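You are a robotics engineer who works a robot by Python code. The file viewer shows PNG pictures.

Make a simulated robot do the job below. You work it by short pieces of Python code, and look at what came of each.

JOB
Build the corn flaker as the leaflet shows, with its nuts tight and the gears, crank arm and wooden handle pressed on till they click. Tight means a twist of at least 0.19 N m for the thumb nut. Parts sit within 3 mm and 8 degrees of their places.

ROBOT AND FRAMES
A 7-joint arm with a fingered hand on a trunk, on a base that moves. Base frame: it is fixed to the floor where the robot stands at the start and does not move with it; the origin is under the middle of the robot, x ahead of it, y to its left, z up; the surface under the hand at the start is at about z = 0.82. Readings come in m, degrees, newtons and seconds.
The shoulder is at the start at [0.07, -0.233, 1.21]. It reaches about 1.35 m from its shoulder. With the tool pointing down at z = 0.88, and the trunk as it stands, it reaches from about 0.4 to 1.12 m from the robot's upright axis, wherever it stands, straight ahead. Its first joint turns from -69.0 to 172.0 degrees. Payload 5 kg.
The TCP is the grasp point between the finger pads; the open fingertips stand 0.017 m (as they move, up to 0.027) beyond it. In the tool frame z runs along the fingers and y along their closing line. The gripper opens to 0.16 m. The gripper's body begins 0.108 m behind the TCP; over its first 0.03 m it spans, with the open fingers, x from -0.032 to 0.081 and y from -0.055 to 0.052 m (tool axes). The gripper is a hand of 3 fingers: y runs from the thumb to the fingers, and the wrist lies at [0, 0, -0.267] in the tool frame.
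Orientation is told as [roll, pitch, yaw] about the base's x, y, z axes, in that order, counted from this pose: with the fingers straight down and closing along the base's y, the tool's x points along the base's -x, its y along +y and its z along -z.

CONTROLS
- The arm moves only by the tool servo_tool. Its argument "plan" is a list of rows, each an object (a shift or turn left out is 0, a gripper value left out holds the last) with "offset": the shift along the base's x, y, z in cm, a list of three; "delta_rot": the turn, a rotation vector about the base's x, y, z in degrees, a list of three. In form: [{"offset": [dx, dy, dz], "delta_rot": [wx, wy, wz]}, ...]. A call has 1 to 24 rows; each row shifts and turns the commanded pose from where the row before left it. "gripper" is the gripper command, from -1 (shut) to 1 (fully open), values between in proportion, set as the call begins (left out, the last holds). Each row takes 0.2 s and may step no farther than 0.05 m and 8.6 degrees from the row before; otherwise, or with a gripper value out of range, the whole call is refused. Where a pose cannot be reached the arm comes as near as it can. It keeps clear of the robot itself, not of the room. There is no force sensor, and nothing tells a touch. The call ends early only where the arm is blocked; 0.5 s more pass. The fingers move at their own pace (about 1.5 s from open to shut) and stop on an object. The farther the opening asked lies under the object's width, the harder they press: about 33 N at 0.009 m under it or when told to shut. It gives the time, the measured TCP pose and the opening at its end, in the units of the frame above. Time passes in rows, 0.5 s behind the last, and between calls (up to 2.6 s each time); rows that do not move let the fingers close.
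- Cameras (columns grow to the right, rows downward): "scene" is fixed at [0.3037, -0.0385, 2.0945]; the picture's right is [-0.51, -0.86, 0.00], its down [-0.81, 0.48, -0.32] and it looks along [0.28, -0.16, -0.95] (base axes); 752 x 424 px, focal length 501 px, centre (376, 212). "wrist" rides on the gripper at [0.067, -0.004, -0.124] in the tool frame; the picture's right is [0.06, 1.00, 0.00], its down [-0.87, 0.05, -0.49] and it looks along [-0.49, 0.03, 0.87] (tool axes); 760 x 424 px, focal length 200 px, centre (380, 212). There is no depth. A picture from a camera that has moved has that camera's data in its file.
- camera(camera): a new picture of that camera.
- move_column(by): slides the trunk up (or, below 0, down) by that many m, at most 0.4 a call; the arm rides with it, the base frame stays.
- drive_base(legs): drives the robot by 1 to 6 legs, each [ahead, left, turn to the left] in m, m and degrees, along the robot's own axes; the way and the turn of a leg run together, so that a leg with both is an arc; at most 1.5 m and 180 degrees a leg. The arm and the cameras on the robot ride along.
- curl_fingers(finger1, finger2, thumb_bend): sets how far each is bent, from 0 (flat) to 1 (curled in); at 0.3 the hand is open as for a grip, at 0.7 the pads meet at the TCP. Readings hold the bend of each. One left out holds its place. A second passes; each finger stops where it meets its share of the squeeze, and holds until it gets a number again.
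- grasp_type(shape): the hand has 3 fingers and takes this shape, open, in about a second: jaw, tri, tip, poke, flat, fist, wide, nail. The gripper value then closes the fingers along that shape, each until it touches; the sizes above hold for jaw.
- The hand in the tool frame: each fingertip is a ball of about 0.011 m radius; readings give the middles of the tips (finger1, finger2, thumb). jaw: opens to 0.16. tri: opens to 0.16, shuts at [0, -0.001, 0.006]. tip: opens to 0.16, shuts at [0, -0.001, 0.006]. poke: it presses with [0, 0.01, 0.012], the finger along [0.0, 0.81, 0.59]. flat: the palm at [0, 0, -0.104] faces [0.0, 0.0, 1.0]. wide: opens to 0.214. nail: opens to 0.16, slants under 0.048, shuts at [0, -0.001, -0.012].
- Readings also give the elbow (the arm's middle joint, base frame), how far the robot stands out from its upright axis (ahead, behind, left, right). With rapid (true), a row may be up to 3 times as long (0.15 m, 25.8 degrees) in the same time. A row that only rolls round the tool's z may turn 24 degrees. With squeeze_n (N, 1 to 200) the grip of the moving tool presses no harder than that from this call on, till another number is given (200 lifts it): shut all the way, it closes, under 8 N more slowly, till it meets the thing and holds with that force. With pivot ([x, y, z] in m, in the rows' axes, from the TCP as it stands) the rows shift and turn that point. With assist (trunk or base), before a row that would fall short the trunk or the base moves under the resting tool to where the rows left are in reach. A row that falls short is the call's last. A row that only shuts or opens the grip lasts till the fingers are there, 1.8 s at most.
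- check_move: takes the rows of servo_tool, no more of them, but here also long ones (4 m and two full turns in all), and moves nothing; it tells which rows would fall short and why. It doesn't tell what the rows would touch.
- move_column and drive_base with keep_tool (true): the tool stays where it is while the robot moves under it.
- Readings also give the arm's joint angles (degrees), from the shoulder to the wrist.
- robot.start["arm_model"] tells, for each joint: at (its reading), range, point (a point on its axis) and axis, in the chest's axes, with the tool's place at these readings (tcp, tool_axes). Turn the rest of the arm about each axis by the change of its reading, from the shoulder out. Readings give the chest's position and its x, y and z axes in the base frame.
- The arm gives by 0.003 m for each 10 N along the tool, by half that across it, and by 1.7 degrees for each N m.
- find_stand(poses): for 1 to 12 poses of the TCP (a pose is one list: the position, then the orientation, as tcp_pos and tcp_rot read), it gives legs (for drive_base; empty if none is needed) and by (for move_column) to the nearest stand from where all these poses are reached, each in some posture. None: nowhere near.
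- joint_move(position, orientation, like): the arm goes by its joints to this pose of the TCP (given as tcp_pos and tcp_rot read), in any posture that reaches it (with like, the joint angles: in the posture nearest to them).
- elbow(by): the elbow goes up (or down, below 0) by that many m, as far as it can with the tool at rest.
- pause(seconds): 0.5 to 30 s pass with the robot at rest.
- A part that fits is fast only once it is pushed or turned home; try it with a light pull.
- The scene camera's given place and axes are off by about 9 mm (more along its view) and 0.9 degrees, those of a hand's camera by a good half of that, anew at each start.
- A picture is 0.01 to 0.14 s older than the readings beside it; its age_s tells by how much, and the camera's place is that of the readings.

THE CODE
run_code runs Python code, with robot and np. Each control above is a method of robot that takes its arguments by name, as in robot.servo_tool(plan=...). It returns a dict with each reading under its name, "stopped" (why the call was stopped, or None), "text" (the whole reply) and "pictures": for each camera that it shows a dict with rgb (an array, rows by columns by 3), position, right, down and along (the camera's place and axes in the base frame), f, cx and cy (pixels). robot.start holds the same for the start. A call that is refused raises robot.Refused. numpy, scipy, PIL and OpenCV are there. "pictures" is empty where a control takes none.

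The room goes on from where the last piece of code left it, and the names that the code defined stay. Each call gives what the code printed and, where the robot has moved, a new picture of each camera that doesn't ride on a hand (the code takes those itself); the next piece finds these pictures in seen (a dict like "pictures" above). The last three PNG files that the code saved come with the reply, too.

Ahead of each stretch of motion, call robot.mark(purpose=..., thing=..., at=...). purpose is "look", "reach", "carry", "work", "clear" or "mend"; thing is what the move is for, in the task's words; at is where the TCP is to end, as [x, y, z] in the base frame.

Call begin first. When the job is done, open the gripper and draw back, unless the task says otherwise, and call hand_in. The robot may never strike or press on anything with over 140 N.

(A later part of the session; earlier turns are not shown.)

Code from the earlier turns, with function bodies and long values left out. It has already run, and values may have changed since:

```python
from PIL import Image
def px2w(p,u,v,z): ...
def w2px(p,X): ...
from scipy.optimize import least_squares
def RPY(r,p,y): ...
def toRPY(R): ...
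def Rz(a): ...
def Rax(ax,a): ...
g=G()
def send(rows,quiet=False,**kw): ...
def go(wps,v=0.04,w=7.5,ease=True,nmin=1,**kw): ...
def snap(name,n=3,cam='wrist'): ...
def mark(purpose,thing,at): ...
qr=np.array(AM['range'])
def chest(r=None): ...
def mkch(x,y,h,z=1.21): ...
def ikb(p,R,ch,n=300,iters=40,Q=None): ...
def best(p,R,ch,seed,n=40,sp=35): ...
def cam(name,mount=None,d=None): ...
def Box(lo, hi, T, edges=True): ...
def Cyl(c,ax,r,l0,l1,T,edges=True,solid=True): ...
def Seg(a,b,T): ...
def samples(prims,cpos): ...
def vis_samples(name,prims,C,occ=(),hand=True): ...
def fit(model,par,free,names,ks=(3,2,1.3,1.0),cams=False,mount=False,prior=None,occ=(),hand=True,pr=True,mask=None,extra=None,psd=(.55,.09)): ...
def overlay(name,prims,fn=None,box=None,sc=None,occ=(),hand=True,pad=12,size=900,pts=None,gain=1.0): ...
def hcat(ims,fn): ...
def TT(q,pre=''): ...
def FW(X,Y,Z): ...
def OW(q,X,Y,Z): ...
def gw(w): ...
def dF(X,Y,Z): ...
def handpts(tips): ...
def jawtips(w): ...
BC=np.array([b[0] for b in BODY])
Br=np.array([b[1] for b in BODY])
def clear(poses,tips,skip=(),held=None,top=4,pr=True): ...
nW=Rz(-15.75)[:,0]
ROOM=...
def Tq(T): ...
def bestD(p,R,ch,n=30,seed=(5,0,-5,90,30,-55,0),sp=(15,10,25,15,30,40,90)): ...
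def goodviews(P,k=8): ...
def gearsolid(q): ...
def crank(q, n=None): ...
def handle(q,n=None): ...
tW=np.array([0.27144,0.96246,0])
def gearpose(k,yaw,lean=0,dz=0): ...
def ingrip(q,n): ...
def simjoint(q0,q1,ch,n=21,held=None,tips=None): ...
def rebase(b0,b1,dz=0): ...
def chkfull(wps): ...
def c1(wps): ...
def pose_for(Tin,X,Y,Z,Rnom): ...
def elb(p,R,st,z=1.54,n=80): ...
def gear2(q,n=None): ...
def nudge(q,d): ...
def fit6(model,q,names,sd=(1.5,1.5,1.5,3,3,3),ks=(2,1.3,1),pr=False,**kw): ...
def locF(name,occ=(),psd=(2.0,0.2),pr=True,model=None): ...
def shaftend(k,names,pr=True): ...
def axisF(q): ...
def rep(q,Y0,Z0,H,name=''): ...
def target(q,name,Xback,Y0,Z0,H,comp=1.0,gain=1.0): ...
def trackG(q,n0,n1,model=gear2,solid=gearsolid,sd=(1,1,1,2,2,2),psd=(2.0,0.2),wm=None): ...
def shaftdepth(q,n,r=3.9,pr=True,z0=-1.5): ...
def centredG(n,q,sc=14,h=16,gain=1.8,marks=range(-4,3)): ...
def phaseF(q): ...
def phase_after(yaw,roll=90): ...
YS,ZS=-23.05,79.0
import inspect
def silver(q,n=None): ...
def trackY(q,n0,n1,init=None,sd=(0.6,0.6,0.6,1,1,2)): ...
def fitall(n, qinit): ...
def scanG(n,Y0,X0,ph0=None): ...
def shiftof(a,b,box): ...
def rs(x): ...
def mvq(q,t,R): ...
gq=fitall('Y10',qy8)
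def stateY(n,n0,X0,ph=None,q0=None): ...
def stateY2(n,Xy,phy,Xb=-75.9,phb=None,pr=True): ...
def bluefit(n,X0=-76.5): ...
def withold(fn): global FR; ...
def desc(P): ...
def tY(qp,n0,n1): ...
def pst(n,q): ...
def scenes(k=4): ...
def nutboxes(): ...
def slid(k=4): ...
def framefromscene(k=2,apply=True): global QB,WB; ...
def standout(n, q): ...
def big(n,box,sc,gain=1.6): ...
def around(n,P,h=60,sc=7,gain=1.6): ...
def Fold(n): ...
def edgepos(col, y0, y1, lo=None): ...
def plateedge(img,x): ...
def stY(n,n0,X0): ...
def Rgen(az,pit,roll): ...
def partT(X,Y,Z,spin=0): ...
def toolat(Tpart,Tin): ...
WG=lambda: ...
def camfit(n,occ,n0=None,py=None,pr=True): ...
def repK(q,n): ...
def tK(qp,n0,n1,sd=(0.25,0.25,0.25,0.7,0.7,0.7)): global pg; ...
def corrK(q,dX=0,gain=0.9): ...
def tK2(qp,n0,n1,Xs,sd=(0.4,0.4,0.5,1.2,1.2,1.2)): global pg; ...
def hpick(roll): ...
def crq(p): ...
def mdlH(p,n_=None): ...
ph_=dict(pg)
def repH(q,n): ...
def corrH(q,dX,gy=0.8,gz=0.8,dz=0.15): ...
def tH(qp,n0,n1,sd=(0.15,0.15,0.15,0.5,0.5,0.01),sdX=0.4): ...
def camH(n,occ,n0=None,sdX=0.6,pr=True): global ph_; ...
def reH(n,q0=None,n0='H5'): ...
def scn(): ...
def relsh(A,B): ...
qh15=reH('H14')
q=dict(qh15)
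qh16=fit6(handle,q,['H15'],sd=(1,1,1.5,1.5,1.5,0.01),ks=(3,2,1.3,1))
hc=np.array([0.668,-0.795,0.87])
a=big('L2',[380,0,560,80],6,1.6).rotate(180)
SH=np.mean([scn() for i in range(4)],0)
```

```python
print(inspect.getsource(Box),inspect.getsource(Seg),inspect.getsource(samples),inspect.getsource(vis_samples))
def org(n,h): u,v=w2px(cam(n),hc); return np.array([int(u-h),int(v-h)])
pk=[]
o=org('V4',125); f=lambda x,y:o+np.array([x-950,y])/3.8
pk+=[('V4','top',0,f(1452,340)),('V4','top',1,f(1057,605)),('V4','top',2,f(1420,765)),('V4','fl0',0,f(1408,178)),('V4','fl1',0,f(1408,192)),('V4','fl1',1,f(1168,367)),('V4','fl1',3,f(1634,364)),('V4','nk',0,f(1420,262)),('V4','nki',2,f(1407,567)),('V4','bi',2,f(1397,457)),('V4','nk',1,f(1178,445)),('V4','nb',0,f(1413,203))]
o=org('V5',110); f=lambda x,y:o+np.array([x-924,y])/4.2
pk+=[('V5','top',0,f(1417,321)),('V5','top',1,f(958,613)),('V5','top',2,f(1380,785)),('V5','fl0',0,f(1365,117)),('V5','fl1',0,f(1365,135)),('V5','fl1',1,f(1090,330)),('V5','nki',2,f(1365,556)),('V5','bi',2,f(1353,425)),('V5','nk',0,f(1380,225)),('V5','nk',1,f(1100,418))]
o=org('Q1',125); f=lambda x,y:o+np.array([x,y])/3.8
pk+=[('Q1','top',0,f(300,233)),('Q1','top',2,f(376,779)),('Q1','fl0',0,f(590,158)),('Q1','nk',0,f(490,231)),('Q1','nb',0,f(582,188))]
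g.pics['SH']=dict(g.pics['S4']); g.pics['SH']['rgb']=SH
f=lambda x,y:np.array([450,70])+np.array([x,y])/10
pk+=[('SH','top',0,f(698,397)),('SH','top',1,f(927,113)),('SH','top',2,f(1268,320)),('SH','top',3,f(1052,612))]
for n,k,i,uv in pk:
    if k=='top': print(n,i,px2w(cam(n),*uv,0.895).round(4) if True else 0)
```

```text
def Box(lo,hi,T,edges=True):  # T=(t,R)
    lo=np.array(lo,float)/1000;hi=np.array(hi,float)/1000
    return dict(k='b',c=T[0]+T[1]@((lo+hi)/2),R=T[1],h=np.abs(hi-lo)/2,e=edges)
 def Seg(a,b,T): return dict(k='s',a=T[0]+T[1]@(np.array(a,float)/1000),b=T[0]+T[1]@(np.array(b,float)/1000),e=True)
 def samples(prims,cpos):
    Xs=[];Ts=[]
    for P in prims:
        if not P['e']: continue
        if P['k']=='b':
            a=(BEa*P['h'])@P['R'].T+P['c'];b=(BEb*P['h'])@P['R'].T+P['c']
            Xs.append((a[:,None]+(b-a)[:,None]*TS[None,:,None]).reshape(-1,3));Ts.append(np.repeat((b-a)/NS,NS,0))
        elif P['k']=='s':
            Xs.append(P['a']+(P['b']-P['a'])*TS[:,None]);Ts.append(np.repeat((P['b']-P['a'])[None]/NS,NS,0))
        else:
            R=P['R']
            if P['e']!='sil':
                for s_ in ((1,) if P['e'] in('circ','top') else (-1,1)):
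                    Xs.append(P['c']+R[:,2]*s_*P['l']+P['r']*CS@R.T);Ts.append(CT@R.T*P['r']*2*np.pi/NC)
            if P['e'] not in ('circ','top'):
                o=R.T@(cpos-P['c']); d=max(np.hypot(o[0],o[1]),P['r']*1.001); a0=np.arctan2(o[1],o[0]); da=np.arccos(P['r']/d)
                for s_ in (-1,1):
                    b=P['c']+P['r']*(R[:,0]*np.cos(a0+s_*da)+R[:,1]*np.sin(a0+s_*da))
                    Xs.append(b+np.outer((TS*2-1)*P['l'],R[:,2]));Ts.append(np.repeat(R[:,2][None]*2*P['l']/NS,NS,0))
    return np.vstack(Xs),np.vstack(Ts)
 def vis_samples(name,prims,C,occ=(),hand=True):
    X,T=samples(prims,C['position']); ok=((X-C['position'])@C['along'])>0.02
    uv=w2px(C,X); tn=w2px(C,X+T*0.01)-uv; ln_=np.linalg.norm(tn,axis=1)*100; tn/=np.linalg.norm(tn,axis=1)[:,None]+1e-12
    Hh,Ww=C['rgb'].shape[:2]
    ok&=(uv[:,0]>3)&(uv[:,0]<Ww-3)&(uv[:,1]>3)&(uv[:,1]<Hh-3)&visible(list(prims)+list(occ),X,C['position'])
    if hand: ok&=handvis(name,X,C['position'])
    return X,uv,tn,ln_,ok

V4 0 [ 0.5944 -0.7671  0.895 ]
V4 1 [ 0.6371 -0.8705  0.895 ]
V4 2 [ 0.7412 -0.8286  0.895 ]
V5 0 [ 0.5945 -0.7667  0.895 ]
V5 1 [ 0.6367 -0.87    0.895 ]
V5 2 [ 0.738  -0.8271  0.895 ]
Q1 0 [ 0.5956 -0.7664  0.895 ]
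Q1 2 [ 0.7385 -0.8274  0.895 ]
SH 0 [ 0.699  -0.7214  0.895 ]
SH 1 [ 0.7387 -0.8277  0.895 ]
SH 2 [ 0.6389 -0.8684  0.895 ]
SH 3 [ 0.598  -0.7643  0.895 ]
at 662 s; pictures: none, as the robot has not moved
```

```python
SG=np.array([[-1,1],[-1,-1],[1,-1],[1,1]])
pk2=[(n,k,({0:3,1:2,2:1,3:0}[i] if n=='SH' else i),uv) for n,k,i,uv in pk]
HP=dict(x=667,y=-797,z=829.4,yaw=22.5,H=65.6,at=111,an=83,hn=33,af=92,f0=5,f1=9,t=2.5,ai=76)
def hpt(q,k,i):
    a,z={'top':(q['at'],q['H']),'fl0':(q['af'],q['f0']),'fl1':(q['af'],q['f1']),'nk':(q['an'],q['hn']),'nki':(q['an']-2*q['t'],q['hn']),'bi':(q['ai'],0),'nb':(q['an'],q['f1'])}[k]
    return OW(q,SG[i][0]*a/2,SG[i][1]*a/2,z)
ks_=[k for k in HP if k!='z']
def rs(x):
    q=dict(HP); q.update(zip(ks_,x)); r=[(w2px(cam(n),hpt(q,k,i))-uv)*(0.5 if n=='SH' else 1) for n,k,i,uv in pk2]
    return np.r_[np.ravel(r),(x-np.array([HP[k] for k in ks_]))/6]
so=least_squares(rs,[HP[k] for k in ks_],loss='soft_l1'); HP.update(zip(ks_,so.x)); print({k:round(float(v),1) for k,v in HP.items()}); print(np.abs(so.fun[:2*len(pk2)]).reshape(-1,2).max(1).round(1))
def ring(a,z,T): 
    c=[[s[0]*a/2,s[1]*a/2,z] for s in SG]; return [Seg(c[i],c[(i+1)%4],T) for i in range(4)]
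def hopper(q,n=None):
    T=TT(q); P=ring(q['at'],q['H'],T)+ring(q['at']-2*q['tt'],q['H'],T)+ring(q['an']-2*q['t'],q['hn'],T)+ring(q['ai'],0,T)+ring(q['an'],q['f1'],T)
    an,af,t=q['an']/2,q['af']/2,q['t']
    for i in range(4):
        s=SG[i]; P+=[Seg([s[0]*an,s[1]*an,q['hn']],[s[0]*q['at']/2,s[1]*q['at']/2,q['H']],T),Seg([s[0]*an,s[1]*an,q['f1']],[s[0]*an,s[1]*an,q['hn']],T)]
        Ti=(T[0],T[1]@Rz(90*i)); e=0.15
        P.append(Box([an-t+e,-an+e,0.2],[an-e,an-e,q['hn']],Ti,False))
        P.append(Box([an-e,-af+e,q['f0']+e],[af-e,af-e,q['f1']-e],Ti,False))
        dx=q['at']/2-an; dz=q['H']-q['hn']; L=np.hypot(dx,dz); Tt=(Ti[0]+Ti[1]@np.array([an,0,q['hn']])/1000,Ti[1]@Rax([0,1,0],np.degrees(np.arctan2(dx,dz))))
        for j in range(4):
            w=an+dx*j/4; P.append(Box([-t*0.8,-w+e,L*j/4],[-0.3,w-e,L*(j+1)/4-(0.6 if j==3 else 0)],Tt,False))
    return P+ring(q['af'],q['f0'],T)+ring(q['af'],q['f1'],T)
HP['tt']=2.6
HP=fit(hopper,HP,dict(x=2,y=2,yaw=1,H=2,at=2,an=2,hn=2,af=2,f0=2,f1=2,t=0.7,tt=0.7,ai=3),['Q1','Q2','V4','V5'],ks=(2,1.3,1),cams=True)
hcat([overlay(n,hopper(HP),size=900,gain=1.3) for n in ['Q1','V5']],'a.png')
```

```text
{'x': 667.9, 'y': -797.7, 'z': 829.4, 'yaw': 22.0, 'H': 65.2, 'at': 111.4, 'an': 82.8, 'hn': 30.7, 'af': 89.6, 'f0': 7.1, 'f1': 10.2, 't': 1.4, 'ai': 77.4}
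[0.5 0.6 0.9 0.2 1.3 1.3 0.9 1.9 0.4 0.8 0.3 1.3 0.4 0.3 0.5 0.1 1.7 1.2
 0.5 0.6 0.3 0.7 0.9 0.6 0.6 3.1 0.8 0.6 0.3 0.5 0.7]
x=667.44(0.62) y=-797.09(0.46) yaw=22.02(0.06) H=65.77(0.36) at=111.37(0.44) an=82.77(0.36) hn=31.52(0.50) af=90.49(0.41) f0=9.04(0.54) f1=9.07(0.53) t=1.72(0.42) tt=3.18(0.05) ai=77.82(1.19)
Q1:n123/0.16 Q2:n123/0.25 V4:n260/0.20 V5:n246/0.17
   Q1 [-0.02  0.05  0.1  -0.01 -0.04  0.02]
   Q2 [-0.5   0.34  0.04 -0.06 -0.1   0.  ]
   V4 [ 0.52 -0.26 -0.09 -0.06  0.02 -0.04]
   V5 [ 0.03 -0.18 -0.19 -0.06 -0.04 -0.03]
at 662 s; pictures: a.png
```

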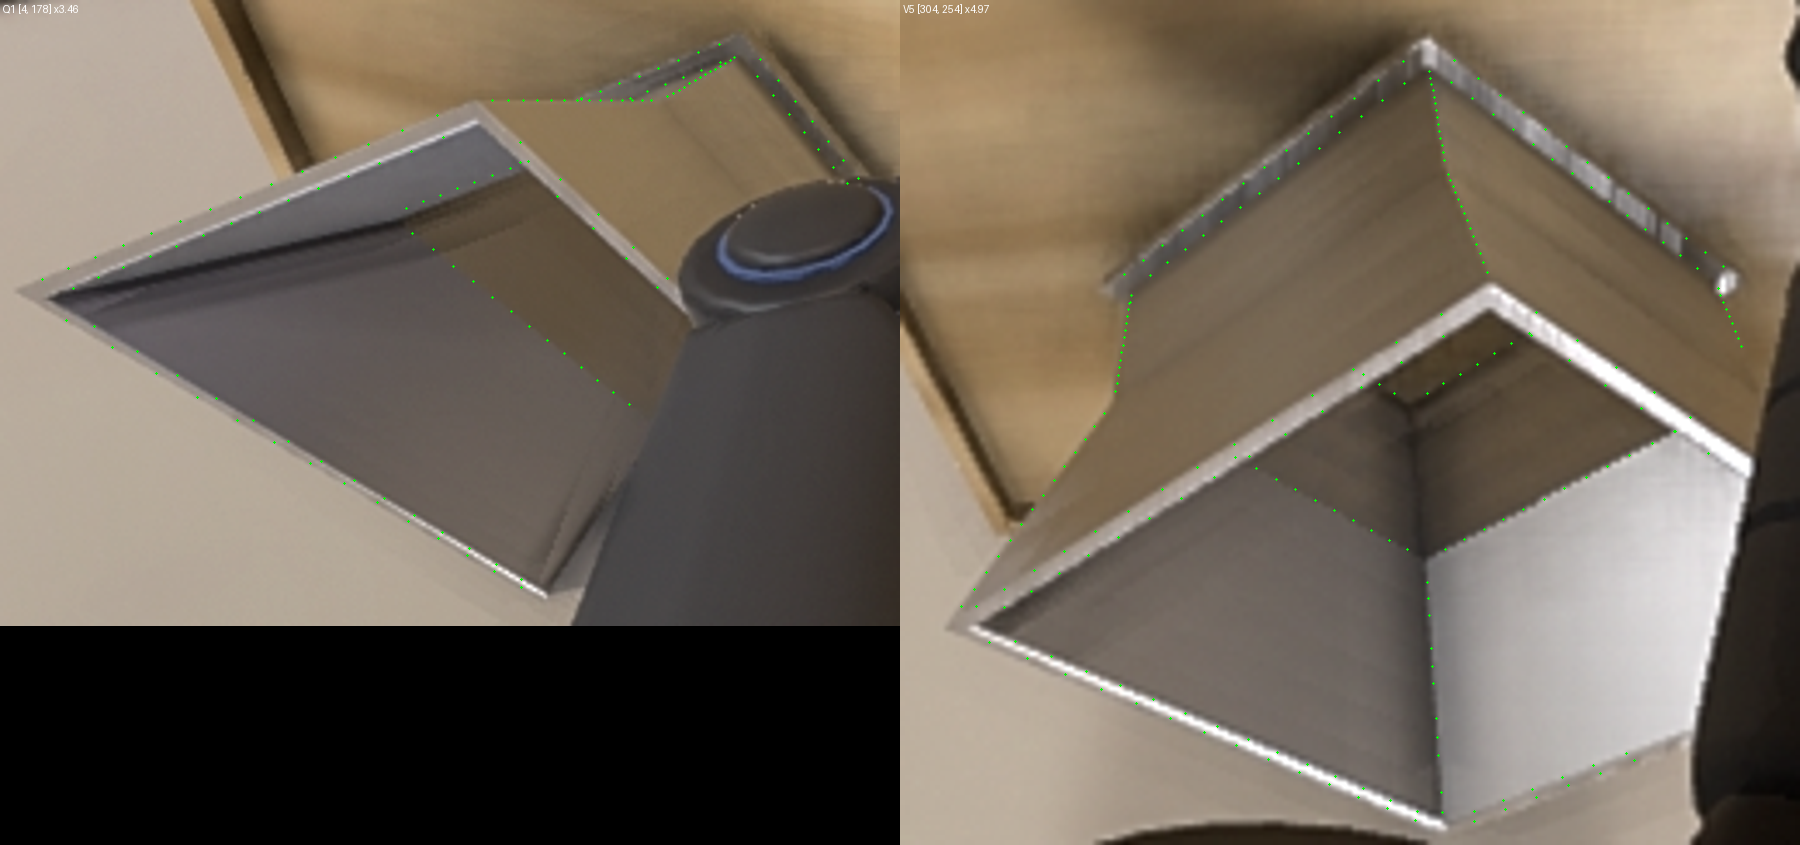

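```python
HP.update(f0=6.5,f1=9.4,t=2.4)
for k in ['wall','sill','lid']:
    for P in ROOM[k]: print(k,P['k'],P['c'].round(3),P.get('h',np.zeros(1)).round(3),'n.c %.3f t.c %.3f'%(P['c']@nW if len(nW)==3 else P['c'][:2]@nW, P['c']@tW if len(tW)==3 else P['c'][:2]@tW))
print(goodviews(np.array([0.716,-0.641,0.85]),12))
print(np.c_[BC,Br].round(3))
```

```text
wall b [ 0.994 -0.28   0.489] [0.068 2.    0.489] n.c 1.033 t.c -0.000
wall b [ 1.085 -0.306  1.   ] [0.073 2.    1.   ] n.c 1.128 t.c -0.000
wall b [ 0.659 -1.466  1.   ] [0.068 0.768 1.   ] n.c 1.033 t.c -1.233
sill b [ 0.993 -0.068  0.962] [0.055 0.696 0.016] n.c 0.974 t.c 0.204
lid c [ 0.716 -0.636  0.846] [0.] n.c 0.862 t.c -0.417
lid b [ 0.716 -0.636  0.835] [0.057 0.057 0.005] n.c 0.862 t.c -0.417
[(0.09, 'O2', 80, 22, 41), (0.09, 'O3', 84, 20, 41), (0.103, 'O1', 116, 32, 44), (0.107, 'U1', 40, 163, 12), (0.148, 'U5', 132, 247, 32), (0.148, 'U5b', 133, 246, 32), (0.152, 'G4', 90, 170, 32), (0.152, 'G5', 89, 171, 32), (0.155, 'U4', 142, 239, 33), (0.158, 'D2', 200, 228, 38), (0.159, 'B1', 34, 228, 28), (0.164, 'U10', 172, 222, 4)]
[[ 0.    -0.022 -0.139  0.035]
 [ 0.     0.    -0.139  0.035]
 [ 0.     0.022 -0.139  0.035]
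 [ 0.     0.    -0.17   0.042]
 [ 0.     0.    -0.2    0.042]
 [ 0.     0.    -0.235  0.042]
 [ 0.     0.    -0.267  0.05 ]
 [ 0.05  -0.012 -0.12   0.012]
 [ 0.05  -0.012 -0.14   0.012]
 [ 0.05   0.006 -0.12   0.012]
 [ 0.05   0.006 -0.14   0.012]
 [ 0.072 -0.012 -0.12   0.012]
 [ 0.072 -0.012 -0.14   0.012]
 [ 0.072  0.006 -0.12   0.012]
 [ 0.072  0.006 -0.14   0.012]
 [-0.024 -0.044 -0.113  0.009]
 [-0.024 -0.022 -0.113  0.009]
 [-0.024  0.    -0.113  0.009]
 [-0.024  0.022 -0.113  0.009]
 [-0.024  0.044 -0.113  0.009]
 [ 0.024 -0.044 -0.113  0.009]
 [ 0.024 -0.022 -0.113  0.009]
 [ 0.024  0.    -0.113  0.009]
 [ 0.024  0.022 -0.113  0.009]
 [ 0.024  0.044 -0.113  0.009]]
at 662 s; pictures: none, as the robot has not moved
```

```python
lc=np.array([0.716,-0.641,0.845])
hcat([around(n,lc,h=120,sc=3.8,gain=1.3) for n in ['U1','Q1']],'a.png')
hcat([around(n,lc,h=90,sc=5,gain=1.3) for n in ['U10','Y1']],'b.png')
# hand against the hopper's outline, in the closing plane
from PIL import ImageDraw
def side(zt,w,ax):
    C,r=handpts(jawtips(w)); im,dr,sc=ax
    for c,rr in zip(C,r):
        if c[0]<0: continue
        x,y=450+c[1]*1000*sc,800-(zt-c[2]*1000)*sc; dr.ellipse([x-rr*1000*sc,y-rr*1000*sc,x+rr*1000*sc,y+rr*1000*sc],outline=(0,0,255))
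ims=[]
for zt,w in [(57,0.098),(30,0.080)]:
    im=Image.new('RGB',(900,850),'white'); dr=ImageDraw.Draw(im); sc=4.2
    for s in (-1,1): dr.line([(450+s*a*sc,800-z*sc) for a,z in [(41.4,0),(41.4,6.5),(45.2,6.5),(45.2,9.4),(41.4,9.4),(41.4,31.5),(55.7,65.8),(52.6,65.8)]],fill='red',width=2)
    side(zt,w,(im,dr,sc)); ims.append(im)
hcat(ims,'c.png')
```

```text
at 662 s; pictures: a.png, b.png, c.png
```

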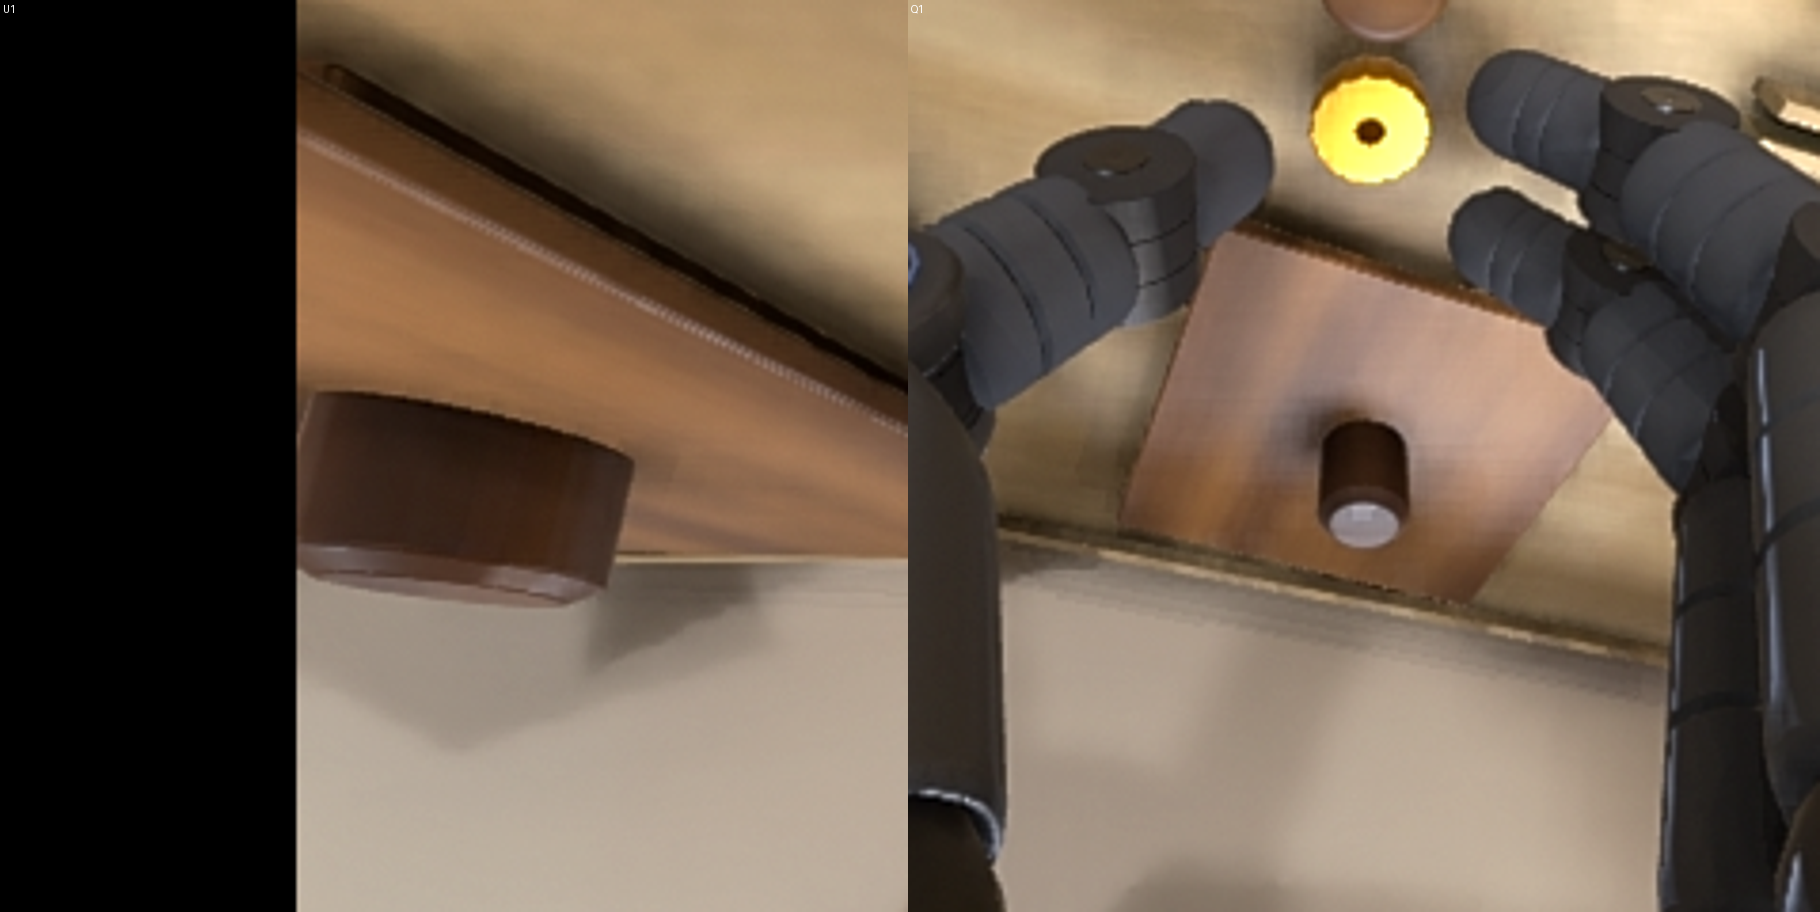

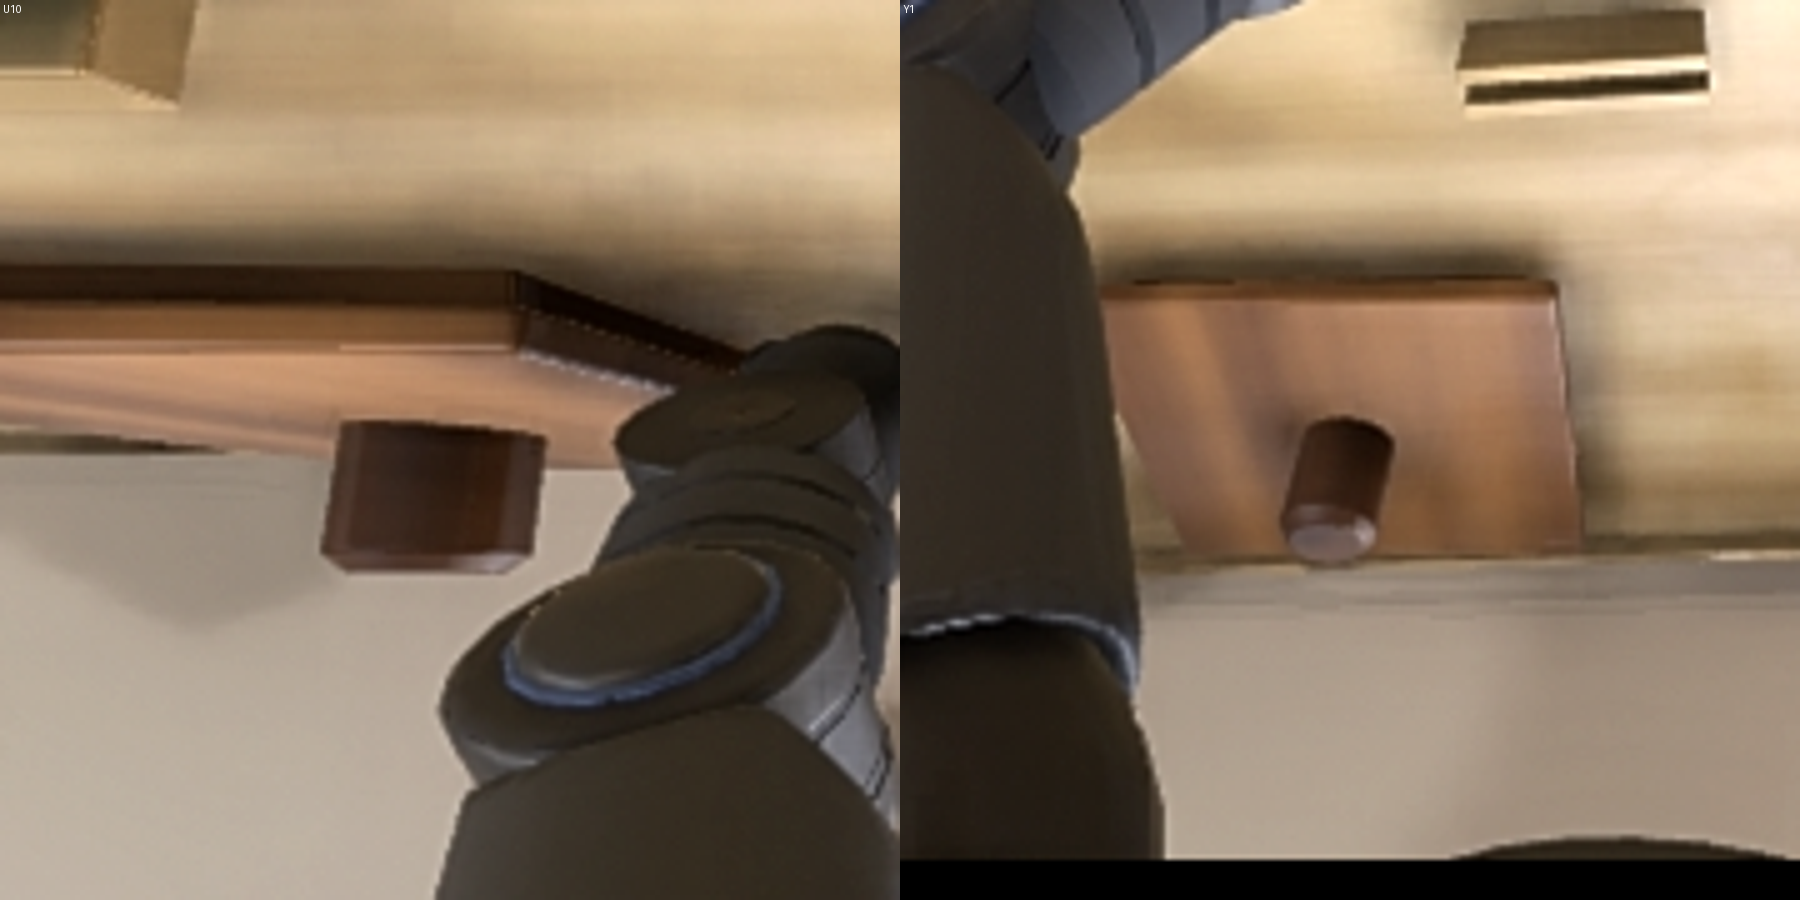

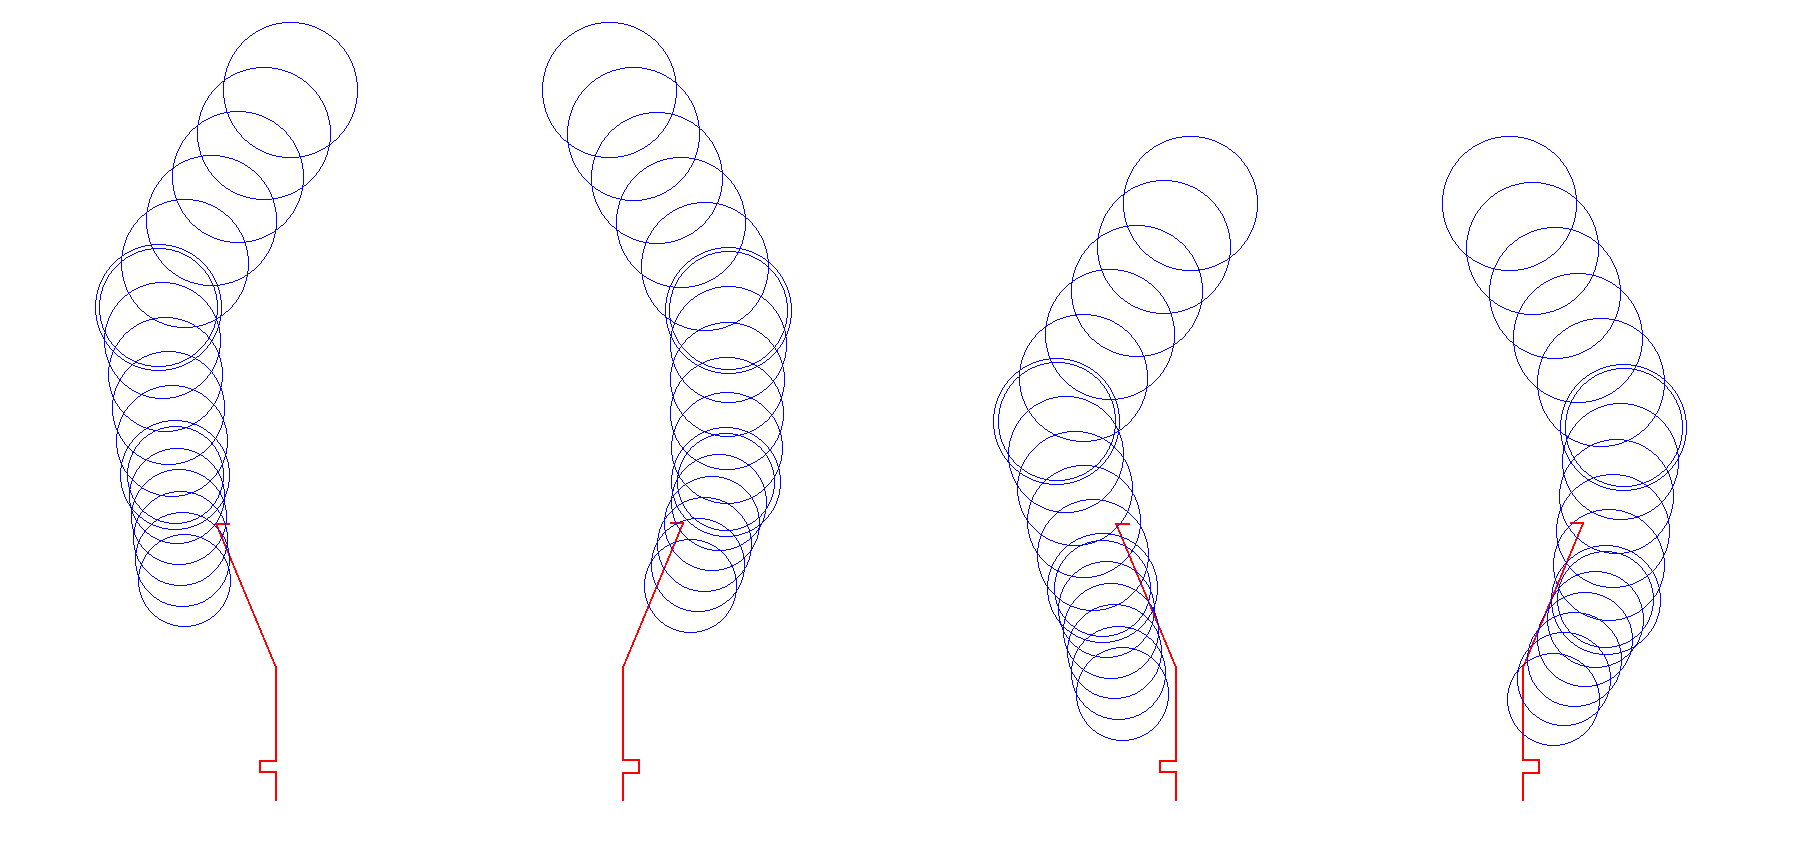

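```python
def lid(q,n=None):  # origin: middle of the plate's top face
    T=TT(q); a=q['a']/2; b=q['b']/2
    return [Box([-a,-a,-q['t']],[a,a,0],T),Box([-b,-b,-q['t']-q['tp']],[b,b,-q['t']],T),Cyl([0,0,0],2,q['r'],0,q['hk']-1.8,T),Cyl([0,0,0],2,q['r']-2,q['hk']-1.8,q['hk'],T,'top')]
QL=dict(x=716,y=-641,z=840,yaw=-19,a=111,b=101,t=5,tp=5.5,r=11.5,hk=22)
for k in [(6,4,3),(2,1.3,1)]:
    QL=fit(lid,QL,dict(x=4,y=4,z=1.5,yaw=4,a=3,r=1,hk=2,t=1),['Q1','Y1','SH'],ks=k)
hcat([overlay(n,lid(QL),size=600,gain=1.3) for n in ['Q1','Y1','SH']],'a.png')
ROOM['hopper']=[P for P in hopper(HP) if P['k']=='b']; ROOM['lid']=lid(QL)
ph=OW(HP,0,0,61); pf=FW(-0.75,0.85,103.3+61)
poses=[(ph,RPY(0,0,112)),(ph+[-0.06,0.02,0.12],RPY(0,0,115)),(pf+[0,0,0.045],RPY(0,0,147.7)),(pf,RPY(0,0,147.7)),(OW(QL,0,0,18),RPY(0,0,160)),(pf+[0,0,0.06],RPY(0,0,147.7))]
for st in [(-0.172,0.112,-10.8,1.54),(-0.08,0.0,-10.8,1.54),(0,0,0,1.54),(0,-0.05,-10.8,1.54),(0.0,-0.15,-10.8,1.54),(0,0,0,1.35),(0,-0.05,-10.8,1.35),(0,0,0,1.21)]:
    ch=mkch(*st); print(st,'n.p %.2f'%(np.array(st[:2])@nW[:2]),'out',[round(float(best(p,R,ch,[90,45,-120,90,-55,0,-60])[0])) for p,R in poses],'down',[round(float(bestD(p,R,ch)[0])) for p,R in poses])
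```

```text
x=714.78(0.13) y=-640.74(0.06) z=842.83(0.13) yaw=-19.48(0.11) a=114.20(0.12) r=11.37(0.07) hk=22.74(0.15) t=-0.21(0.13)
Q1:n180/0.36 Y1:n196/0.48 SH:n267/0.38
x=714.59(0.17) y=-640.65(0.08) z=842.78(0.17) yaw=-19.32(0.13) a=113.86(0.14) r=11.35(0.11) hk=22.76(0.20) t=-0.28(0.16)
Q1:n161/0.22 Y1:n166/0.35 SH:n244/0.28
(-0.172, 0.112, -10.8, 1.54) n.p -0.20 out [-1, 8, 20, 21, -1, 21] down [-1, 25, 5, 9, -1, 4]
(-0.08, 0.0, -10.8, 1.54) n.p -0.08 out [24, 22, 23, 24, 27, 22] down [24, 2, -1, 1, 20, -1]
(0, 0, 0, 1.54) n.p 0.00 out [29, 19, 23, 24, 29, 23] down [12, -1, -1, -1, 11, -1]
(0, -0.05, -10.8, 1.54) n.p 0.01 out [28, 22, 24, 24, 28, 24] down [11, -1, -1, -1, 12, -1]
(0.0, -0.15, -10.8, 1.54) n.p 0.04 out [28, 21, 25, 24, 27, 25] down [8, -1, -1, -1, 10, -1]
(0, 0, 0, 1.35) n.p 0.00 out [15, 2, 20, 21, 18, 18] down [-1, -1, -1, -1, -1, -1]
(0, -0.05, -10.8, 1.35) n.p 0.01 out [17, 11, 23, 23, 21, 23] down [-1, -1, -1, -1, -1, -1]
(0, 0, 0, 1.21) n.p 0.00 out [5, -1, 17, 17, 11, 17] down [-1, -1, -1, -1, -1, -1]
at 662 s; pictures: a.png
```

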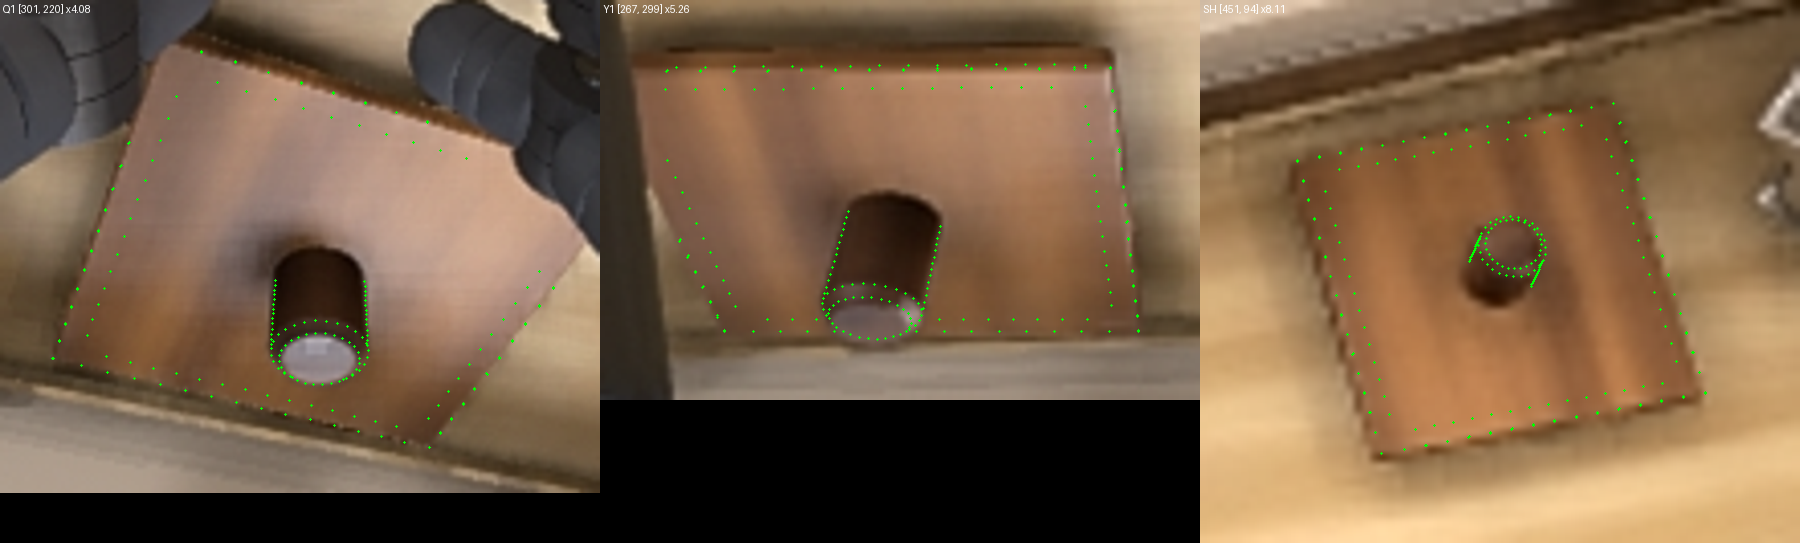

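```python
QL.update(t=6.5,z=842.5)
ROOM['lid']=lid(QL)
prev=None
for i,(p,R,r) in enumerate(g.log):
    q=np.array(r['joint angles'])
    if prev is not None and (prev[2]<-70)!=(q[2]<-70):
        for j in range(max(0,i-2),i+2):
            p,R,r=g.log[j]; print(j,r['clock'],p.round(3),np.round(toRPY(R)),np.round(r['joint angles']),r['elbow'],r['robot x, y, heading'],r['chest position'][2])
        print()
    prev=q
print(g.last['text'])
```

```text
241 530.8 [ 0.788 -0.431  0.874] [  0.  -2. -16.] [  89.   48. -121.   88.  -57.   -2.   56.] [0.4733, -0.6249, 1.4678] [-0.0018, 0.0006, -0.1] 1.4957
242 534.1 [ 0.775 -0.35   1.04 ] [  0. -45. -16.] [  95.   53. -121.  122.  -55.  -55.   76.] [0.4355, -0.6601, 1.5061] [-0.0018, 0.0006, -0.1] 1.4955
243 543.2 [ 0.631 -0.122  0.957] [  91.    0. -129.] [ 12.  -5. -51.  76.  78.  -4.   4.] [0.012, -0.1603, 1.002] [-0.1638, 0.03, -10.9] 1.5402
244 544.1 [ 0.645 -0.112  0.937] [  91.    0. -129.] [ 16.  -5. -56.  70.  81.  -8.   9.] [0.0438, -0.1647, 1.0122] [-0.1638, 0.03, -10.9] 1.5415

clock: 662.1
tcp_pos: [0.6604, -0.1251, 0.8632]
tcp_rot: [-2.7, 81.7, 142.8]
grip_width: 0.0409
shape: jaw
bend: [0.6, 0.6, 0.6]
fingertips: [[0.0154, 0.0312, 0.0059], [-0.0154, 0.0307, 0.0057], [-0.0001, -0.0311, 0.0049]]
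joint angles: [8.1, -5.8, -31.9, 73.9, 55.3, -4.1, 95.2]
elbow: [-0.0225, -0.0741, 0.9939]
joints allow a turn about the tool's z of: [0.0, -290.0]
trunk travel left (down, up): [-0.932, 0.008]
robot x, y, heading: [-0.1718, 0.1116, -10.8]
stands out: [0.898, 0.28, 0.28, 0.311]
chest position: [-0.1686, 0.1117, 1.5427]
chest axes: [[0.9818, -0.1898, -0.0029], [0.1898, 0.9818, 0.0014], [0.0025, -0.0019, 1.0]]
at 662 s; pictures: none, as the robot has not moved
```

```python
ch2=mkch(-0.05,-0.03,-10.8,1.542)
def manifold(p,R,ch,n=500):
    Q,pts=ikb(np.array(p,float),R,ch,n)
    mg=np.minimum(Q-qr[:,0],qr[:,1]-Q).min(1); ez=pts[:,3,2]; sh=pts[:,1]; 
    right=((pts[:,3]-sh)@np.array([np.sin(np.radians(-30)),-np.cos(np.radians(-30)),0]))>-0.15
    out=[]
    for lo in np.arange(0.95,1.7,0.08):
        m=(ez>=lo)&(ez<lo+0.08)&right
        if m.any(): i=np.where(m)[0][mg[m].argmax()]; out.append('%.2f:%d(q3 %d,q5 %d,q6 %d,q7 %d)'%(lo,mg[i],Q[i,2],Q[i,4],Q[i,5],Q[i,6]))
    return out
for p,pt,roll in [((0.62,-0.39,1.05),30,0),((0.62,-0.39,1.05),50,0),((0.62,-0.39,1.05),70,0),((0.60,-0.6,1.03),70,0),((0.62,-0.7,1.0),90,0),((0.667,-0.797,0.95),90,0)]:
    R=Rgen(-40 if p[1]>-0.5 else -60,pt,roll); print(p,pt); print('   ',*manifold(p,R,ch2))
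```

```text
(0.62, -0.39, 1.05) 30
    0.95:15(q3 -18,q5 68,q6 -40,q7 52) 1.03:6(q3 -39,q5 -77,q6 -108,q7 -124) 1.11:11(q3 -59,q5 -51,q6 -103,q7 -133) 1.19:13(q3 -81,q5 -23,q6 -101,q7 -145) 1.27:14(q3 -98,q5 -1,q6 -100,q7 -155) 1.35:11(q3 -106,q5 8,q6 -100,q7 -160)
(0.62, -0.39, 1.05) 50
    0.95:2(q3 2,q5 -81,q6 -108,q7 -168) 1.03:14(q3 -41,q5 6,q6 -100,q7 156) 1.11:14(q3 -43,q5 10,q6 -100,q7 154) 1.19:12(q3 -66,q5 43,q6 -102,q7 139) 1.27:8(q3 -91,q5 71,q6 -106,q7 128) 1.51:6(q3 -129,q5 -77,q6 -44,q7 -52) 1.59:11(q3 -135,q5 -72,q6 -42,q7 -51) 1.67:2(q3 -144,q5 -63,q6 -40,q7 -48)
(0.62, -0.39, 1.05) 70
    0.95:1(q3 -11,q5 0,q6 -113,q7 131) 1.03:1(q3 -19,q5 14,q6 -113,q7 124) 1.43:4(q3 -104,q5 -79,q6 -28,q7 -77) 1.51:15(q3 -120,q5 -68,q6 -24,q7 -74) 1.59:19(q3 -127,q5 -63,q6 -22,q7 -73) 1.67:8(q3 -138,q5 -54,q6 -19,q7 -70)
(0.6, -0.6, 1.03) 70
    0.95:5(q3 4,q5 -1,q6 -109,q7 134) 1.03:5(q3 1,q5 4,q6 -109,q7 131) 1.11:0(q3 -25,q5 56,q6 -114,q7 106) 1.43:6(q3 -101,q5 -77,q6 -27,q7 -81) 1.51:19(q3 -126,q5 -64,q6 -21,q7 -76) 1.59:17(q3 -129,q5 -63,q6 -20,q7 -76) 1.67:1(q3 22,q5 -42,q6 -12,q7 -67)
(0.62, -0.7, 1.0) 90
    1.35:2(q3 -77,q5 -81,q6 -10,q7 -109) 1.43:14(q3 -106,q5 -69,q6 0,q7 -104) 1.51:22(q3 -124,q5 -60,q6 7,q7 -99) 1.59:13(q3 -133,q5 -55,q6 10,q7 -97) 1.67:1(q3 145,q5 34,q6 19,q7 -43)
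(0.667, -0.797, 0.95) 90
    1.11:9(q3 23,q5 -3,q6 -105,q7 115) 1.35:9(q3 -87,q5 -74,q6 -3,q7 -125) 1.43:24(q3 -121,q5 -59,q6 14,q7 -113) 1.51:22(q3 124,q5 58,q6 14,q7 -21)
at 662 s; pictures: none, as the robot has not moved
```

```python
ch1=chest(g.last); q_now=np.array(g.last['joint angles'])
def iknear(p,R,ch,q0):
    Q,pts=ikb(np.array(p,float),R,ch,Q=np.array([q0],float),iters=40)
    return Q[0] if len(Q) else None
def dev(ps):
    P=np.array([p for p,_ in ps]); a,b=P[0],P[-1]; u=(b-a)/np.linalg.norm(b-a); s=np.clip((P-a)@u,0,np.linalg.norm(b-a))
    return np.linalg.norm(P-a-s[:,None]*u,axis=1).max(),min(a[2],b[2])-P[:,2].min(),np.linalg.norm(np.diff(P,axis=0),axis=1).sum()
shift_=np.array([0.122,-0.142,0])
res_=[]
for P1,pt in [((0.56,-0.16,0.97),10),((0.52,-0.2,1.0),25),((0.5,-0.25,1.05),10),((0.5,-0.25,1.05),35),((0.45,-0.2,1.0),45)]:
    R1=Rgen(-33,pt,0); m,qa,_=bestD(P1,R1,ch1,n=40,seed=(5,0,-30,85,55,-20,90),sp=(5,5,5,5,5,10,10))
    if qa is None: print(P1,'none'); continue
    for P2,pt2,az2 in [((0.60,-0.68,1.03),90,-58),((0.55,-0.6,1.06),70,-50),((0.56,-0.5,1.08),55,-45),((0.62,-0.62,1.06),55,-45)]:
        R2=Rgen(az2,pt2,-100)
        m2,qb=best(P2,R2,ch2,[90,45,-120,90,-55,0,-10])
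        if qb is None: continue
        ps,els=simjoint(qa,qb,ch2); d=dev(ps); o=clear(ps,jawtips(0.13),pr=False)
        print(P1,pt,P2,pt2,'dev %.2f sink %.2f len %.2f'%d,o[0][:2],qa.round(0),qb.round(0))
```

```text
(0.56, -0.16, 0.97) 10 (0.6, -0.68, 1.03) 90 dev 0.41 sink 0.01 len 1.30 (np.float64(-16.9), 'RB') [ -1.   3. -35. 101.  58. -16.  84.] [  99.   55. -125.   89.  -62.    6.    1.]
(0.56, -0.16, 0.97) 10 (0.55, -0.6, 1.06) 70 dev 0.44 sink 0.00 len 1.30 (np.float64(-0.6), 'nFR') [ -1.   3. -35. 101.  58. -16.  84.] [ 103.   58. -127.  115.  -65.  -24.   14.]
(0.56, -0.16, 0.97) 10 (0.56, -0.5, 1.08) 55 dev 0.55 sink 0.00 len 1.48 (np.float64(-0.6), 'nFR') [ -1.   3. -35. 101.  58. -16.  84.] [ 105.   42. -134.  125.  -71.  -41.   37.]
(0.56, -0.16, 0.97) 10 (0.62, -0.62, 1.06) 55 dev 0.41 sink 0.00 len 1.23 (np.float64(-0.6), 'nFR') [ -1.   3. -35. 101.  58. -16.  84.] [  97.   55. -123.  112.  -62.  -41.    8.]
(0.52, -0.2, 1.0) 25 (0.6, -0.68, 1.03) 90 dev 0.46 sink 0.03 len 1.40 (np.float64(-6.0), 'plate') [ -3.   1. -27. 114.  60. -37.  70.] [  98.   56. -124.   89.  -63.    5.    1.]
(0.52, -0.2, 1.0) 25 (0.55, -0.6, 1.06) 70 dev 0.50 sink 0.00 len 1.39 (np.float64(49.1), 'frame') [ -3.   1. -27. 114.  60. -37.  70.] [ 103.   57. -127.  115.  -64.  -24.   14.]
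(0.52, -0.2, 1.0) 25 (0.56, -0.5, 1.08) 55 dev 0.59 sink 0.00 len 1.54 (np.float64(59.9), 'nFR') [ -3.   1. -27. 114.  60. -37.  70.] [ 104.   42. -133.  125.  -71.  -41.   37.]
(0.52, -0.2, 1.0) 25 (0.62, -0.62, 1.06) 55 dev 0.46 sink 0.00 len 1.31 (np.float64(22.3), 'nFR') [ -3.   1. -27. 114.  60. -37.  70.] [  98.   55. -124.  112.  -61.  -41.    8.]
(0.5, -0.25, 1.05) 10 (0.6, -0.68, 1.03) 90 dev 0.45 sink 0.07 len 1.34 (np.float64(-12.3), 'plate') [ -6.  10. -29. 117.  56. -25.  79.] [  99.   55. -124.   89.  -63.    6.    1.]
(0.5, -0.25, 1.05) 10 (0.55, -0.6, 1.06) 70 dev 0.48 sink 0.04 len 1.33 (np.float64(26.3), 'nFR') [ -6.  10. -29. 117.  56. -25.  79.] [ 103.   58. -127.  115.  -65.  -24.   14.]
(0.5, -0.25, 1.05) 10 (0.56, -0.5, 1.08) 55 dev 0.58 sink 0.05 len 1.49 (np.float64(91.5), 'nFR') [ -6.  10. -29. 117.  56. -25.  79.] [ 105.   42. -134.  125.  -71.  -41.   37.]
(0.5, -0.25, 1.05) 10 (0.62, -0.62, 1.06) 55 dev 0.45 sink 0.05 len 1.25 (np.float64(15.4), 'nFR') [ -6.  10. -29. 117.  56. -25.  79.] [  96.   55. -122.  112.  -62.  -41.    7.]
(0.5, -0.25, 1.05) 35 (0.6, -0.68, 1.03) 90 dev 0.56 sink 0.03 len 1.62 (np.float64(33.4), 'sill') [  0.  -6. -17. 122.  67. -52.  48.] [ 100.   55. -126.   89.  -62.    6.    1.]
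(0.5, -0.25, 1.05) 35 (0.55, -0.6, 1.06) 70 dev 0.57 sink 0.00 len 1.57 (np.float64(91.1), 'nFR') [  0.  -6. -17. 122.  67. -52.  48.] [ 103.   58. -127.  115.  -65.  -24.   13.]
(0.5, -0.25, 1.05) 35 (0.56, -0.5, 1.08) 55 dev 0.66 sink 0.01 len 1.72 (np.float64(92.6), 'nFR') [  0.  -6. -17. 122.  67. -52.  48.] [ 105.   41. -134.  125.  -70.  -41.   37.]
(0.5, -0.25, 1.05) 35 (0.62, -0.62, 1.06) 55 dev 0.53 sink 0.01 len 1.46 (np.float64(56.6), 'frame') [  0.  -6. -17. 122.  67. -52.  48.] [  97.   55. -123.  112.  -62.  -41.    8.]
(0.45, -0.2, 1.0) 45 (0.6, -0.68, 1.03) 90 dev 0.58 sink 0.00 len 1.67 (np.float64(28.6), 'sill') [ -2. -11. -18. 123.  79. -54.  36.] [  99.   56. -124.   89.  -63.    5.    1.]
(0.45, -0.2, 1.0) 45 (0.55, -0.6, 1.06) 70 dev 0.60 sink 0.00 len 1.64 (np.float64(84.9), 'nFR') [ -2. -11. -18. 123.  79. -54.  36.] [ 103.   57. -128.  115.  -64.  -24.   14.]
(0.45, -0.2, 1.0) 45 (0.56, -0.5, 1.08) 55 dev 0.68 sink 0.00 len 1.79 (np.float64(94.3), 'nFR') [ -2. -11. -18. 123.  79. -54.  36.] [ 105.   41. -134.  125.  -70.  -41.   37.]
(0.45, -0.2, 1.0) 45 (0.62, -0.62, 1.06) 55 dev 0.56 sink 0.00 len 1.53 (np.float64(59.4), 'nFR') [ -2. -11. -18. 123.  79. -54.  36.] [  97.   55. -124.  112.  -61.  -41.    8.]
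at 662 s; pictures: none, as the robot has not moved
```

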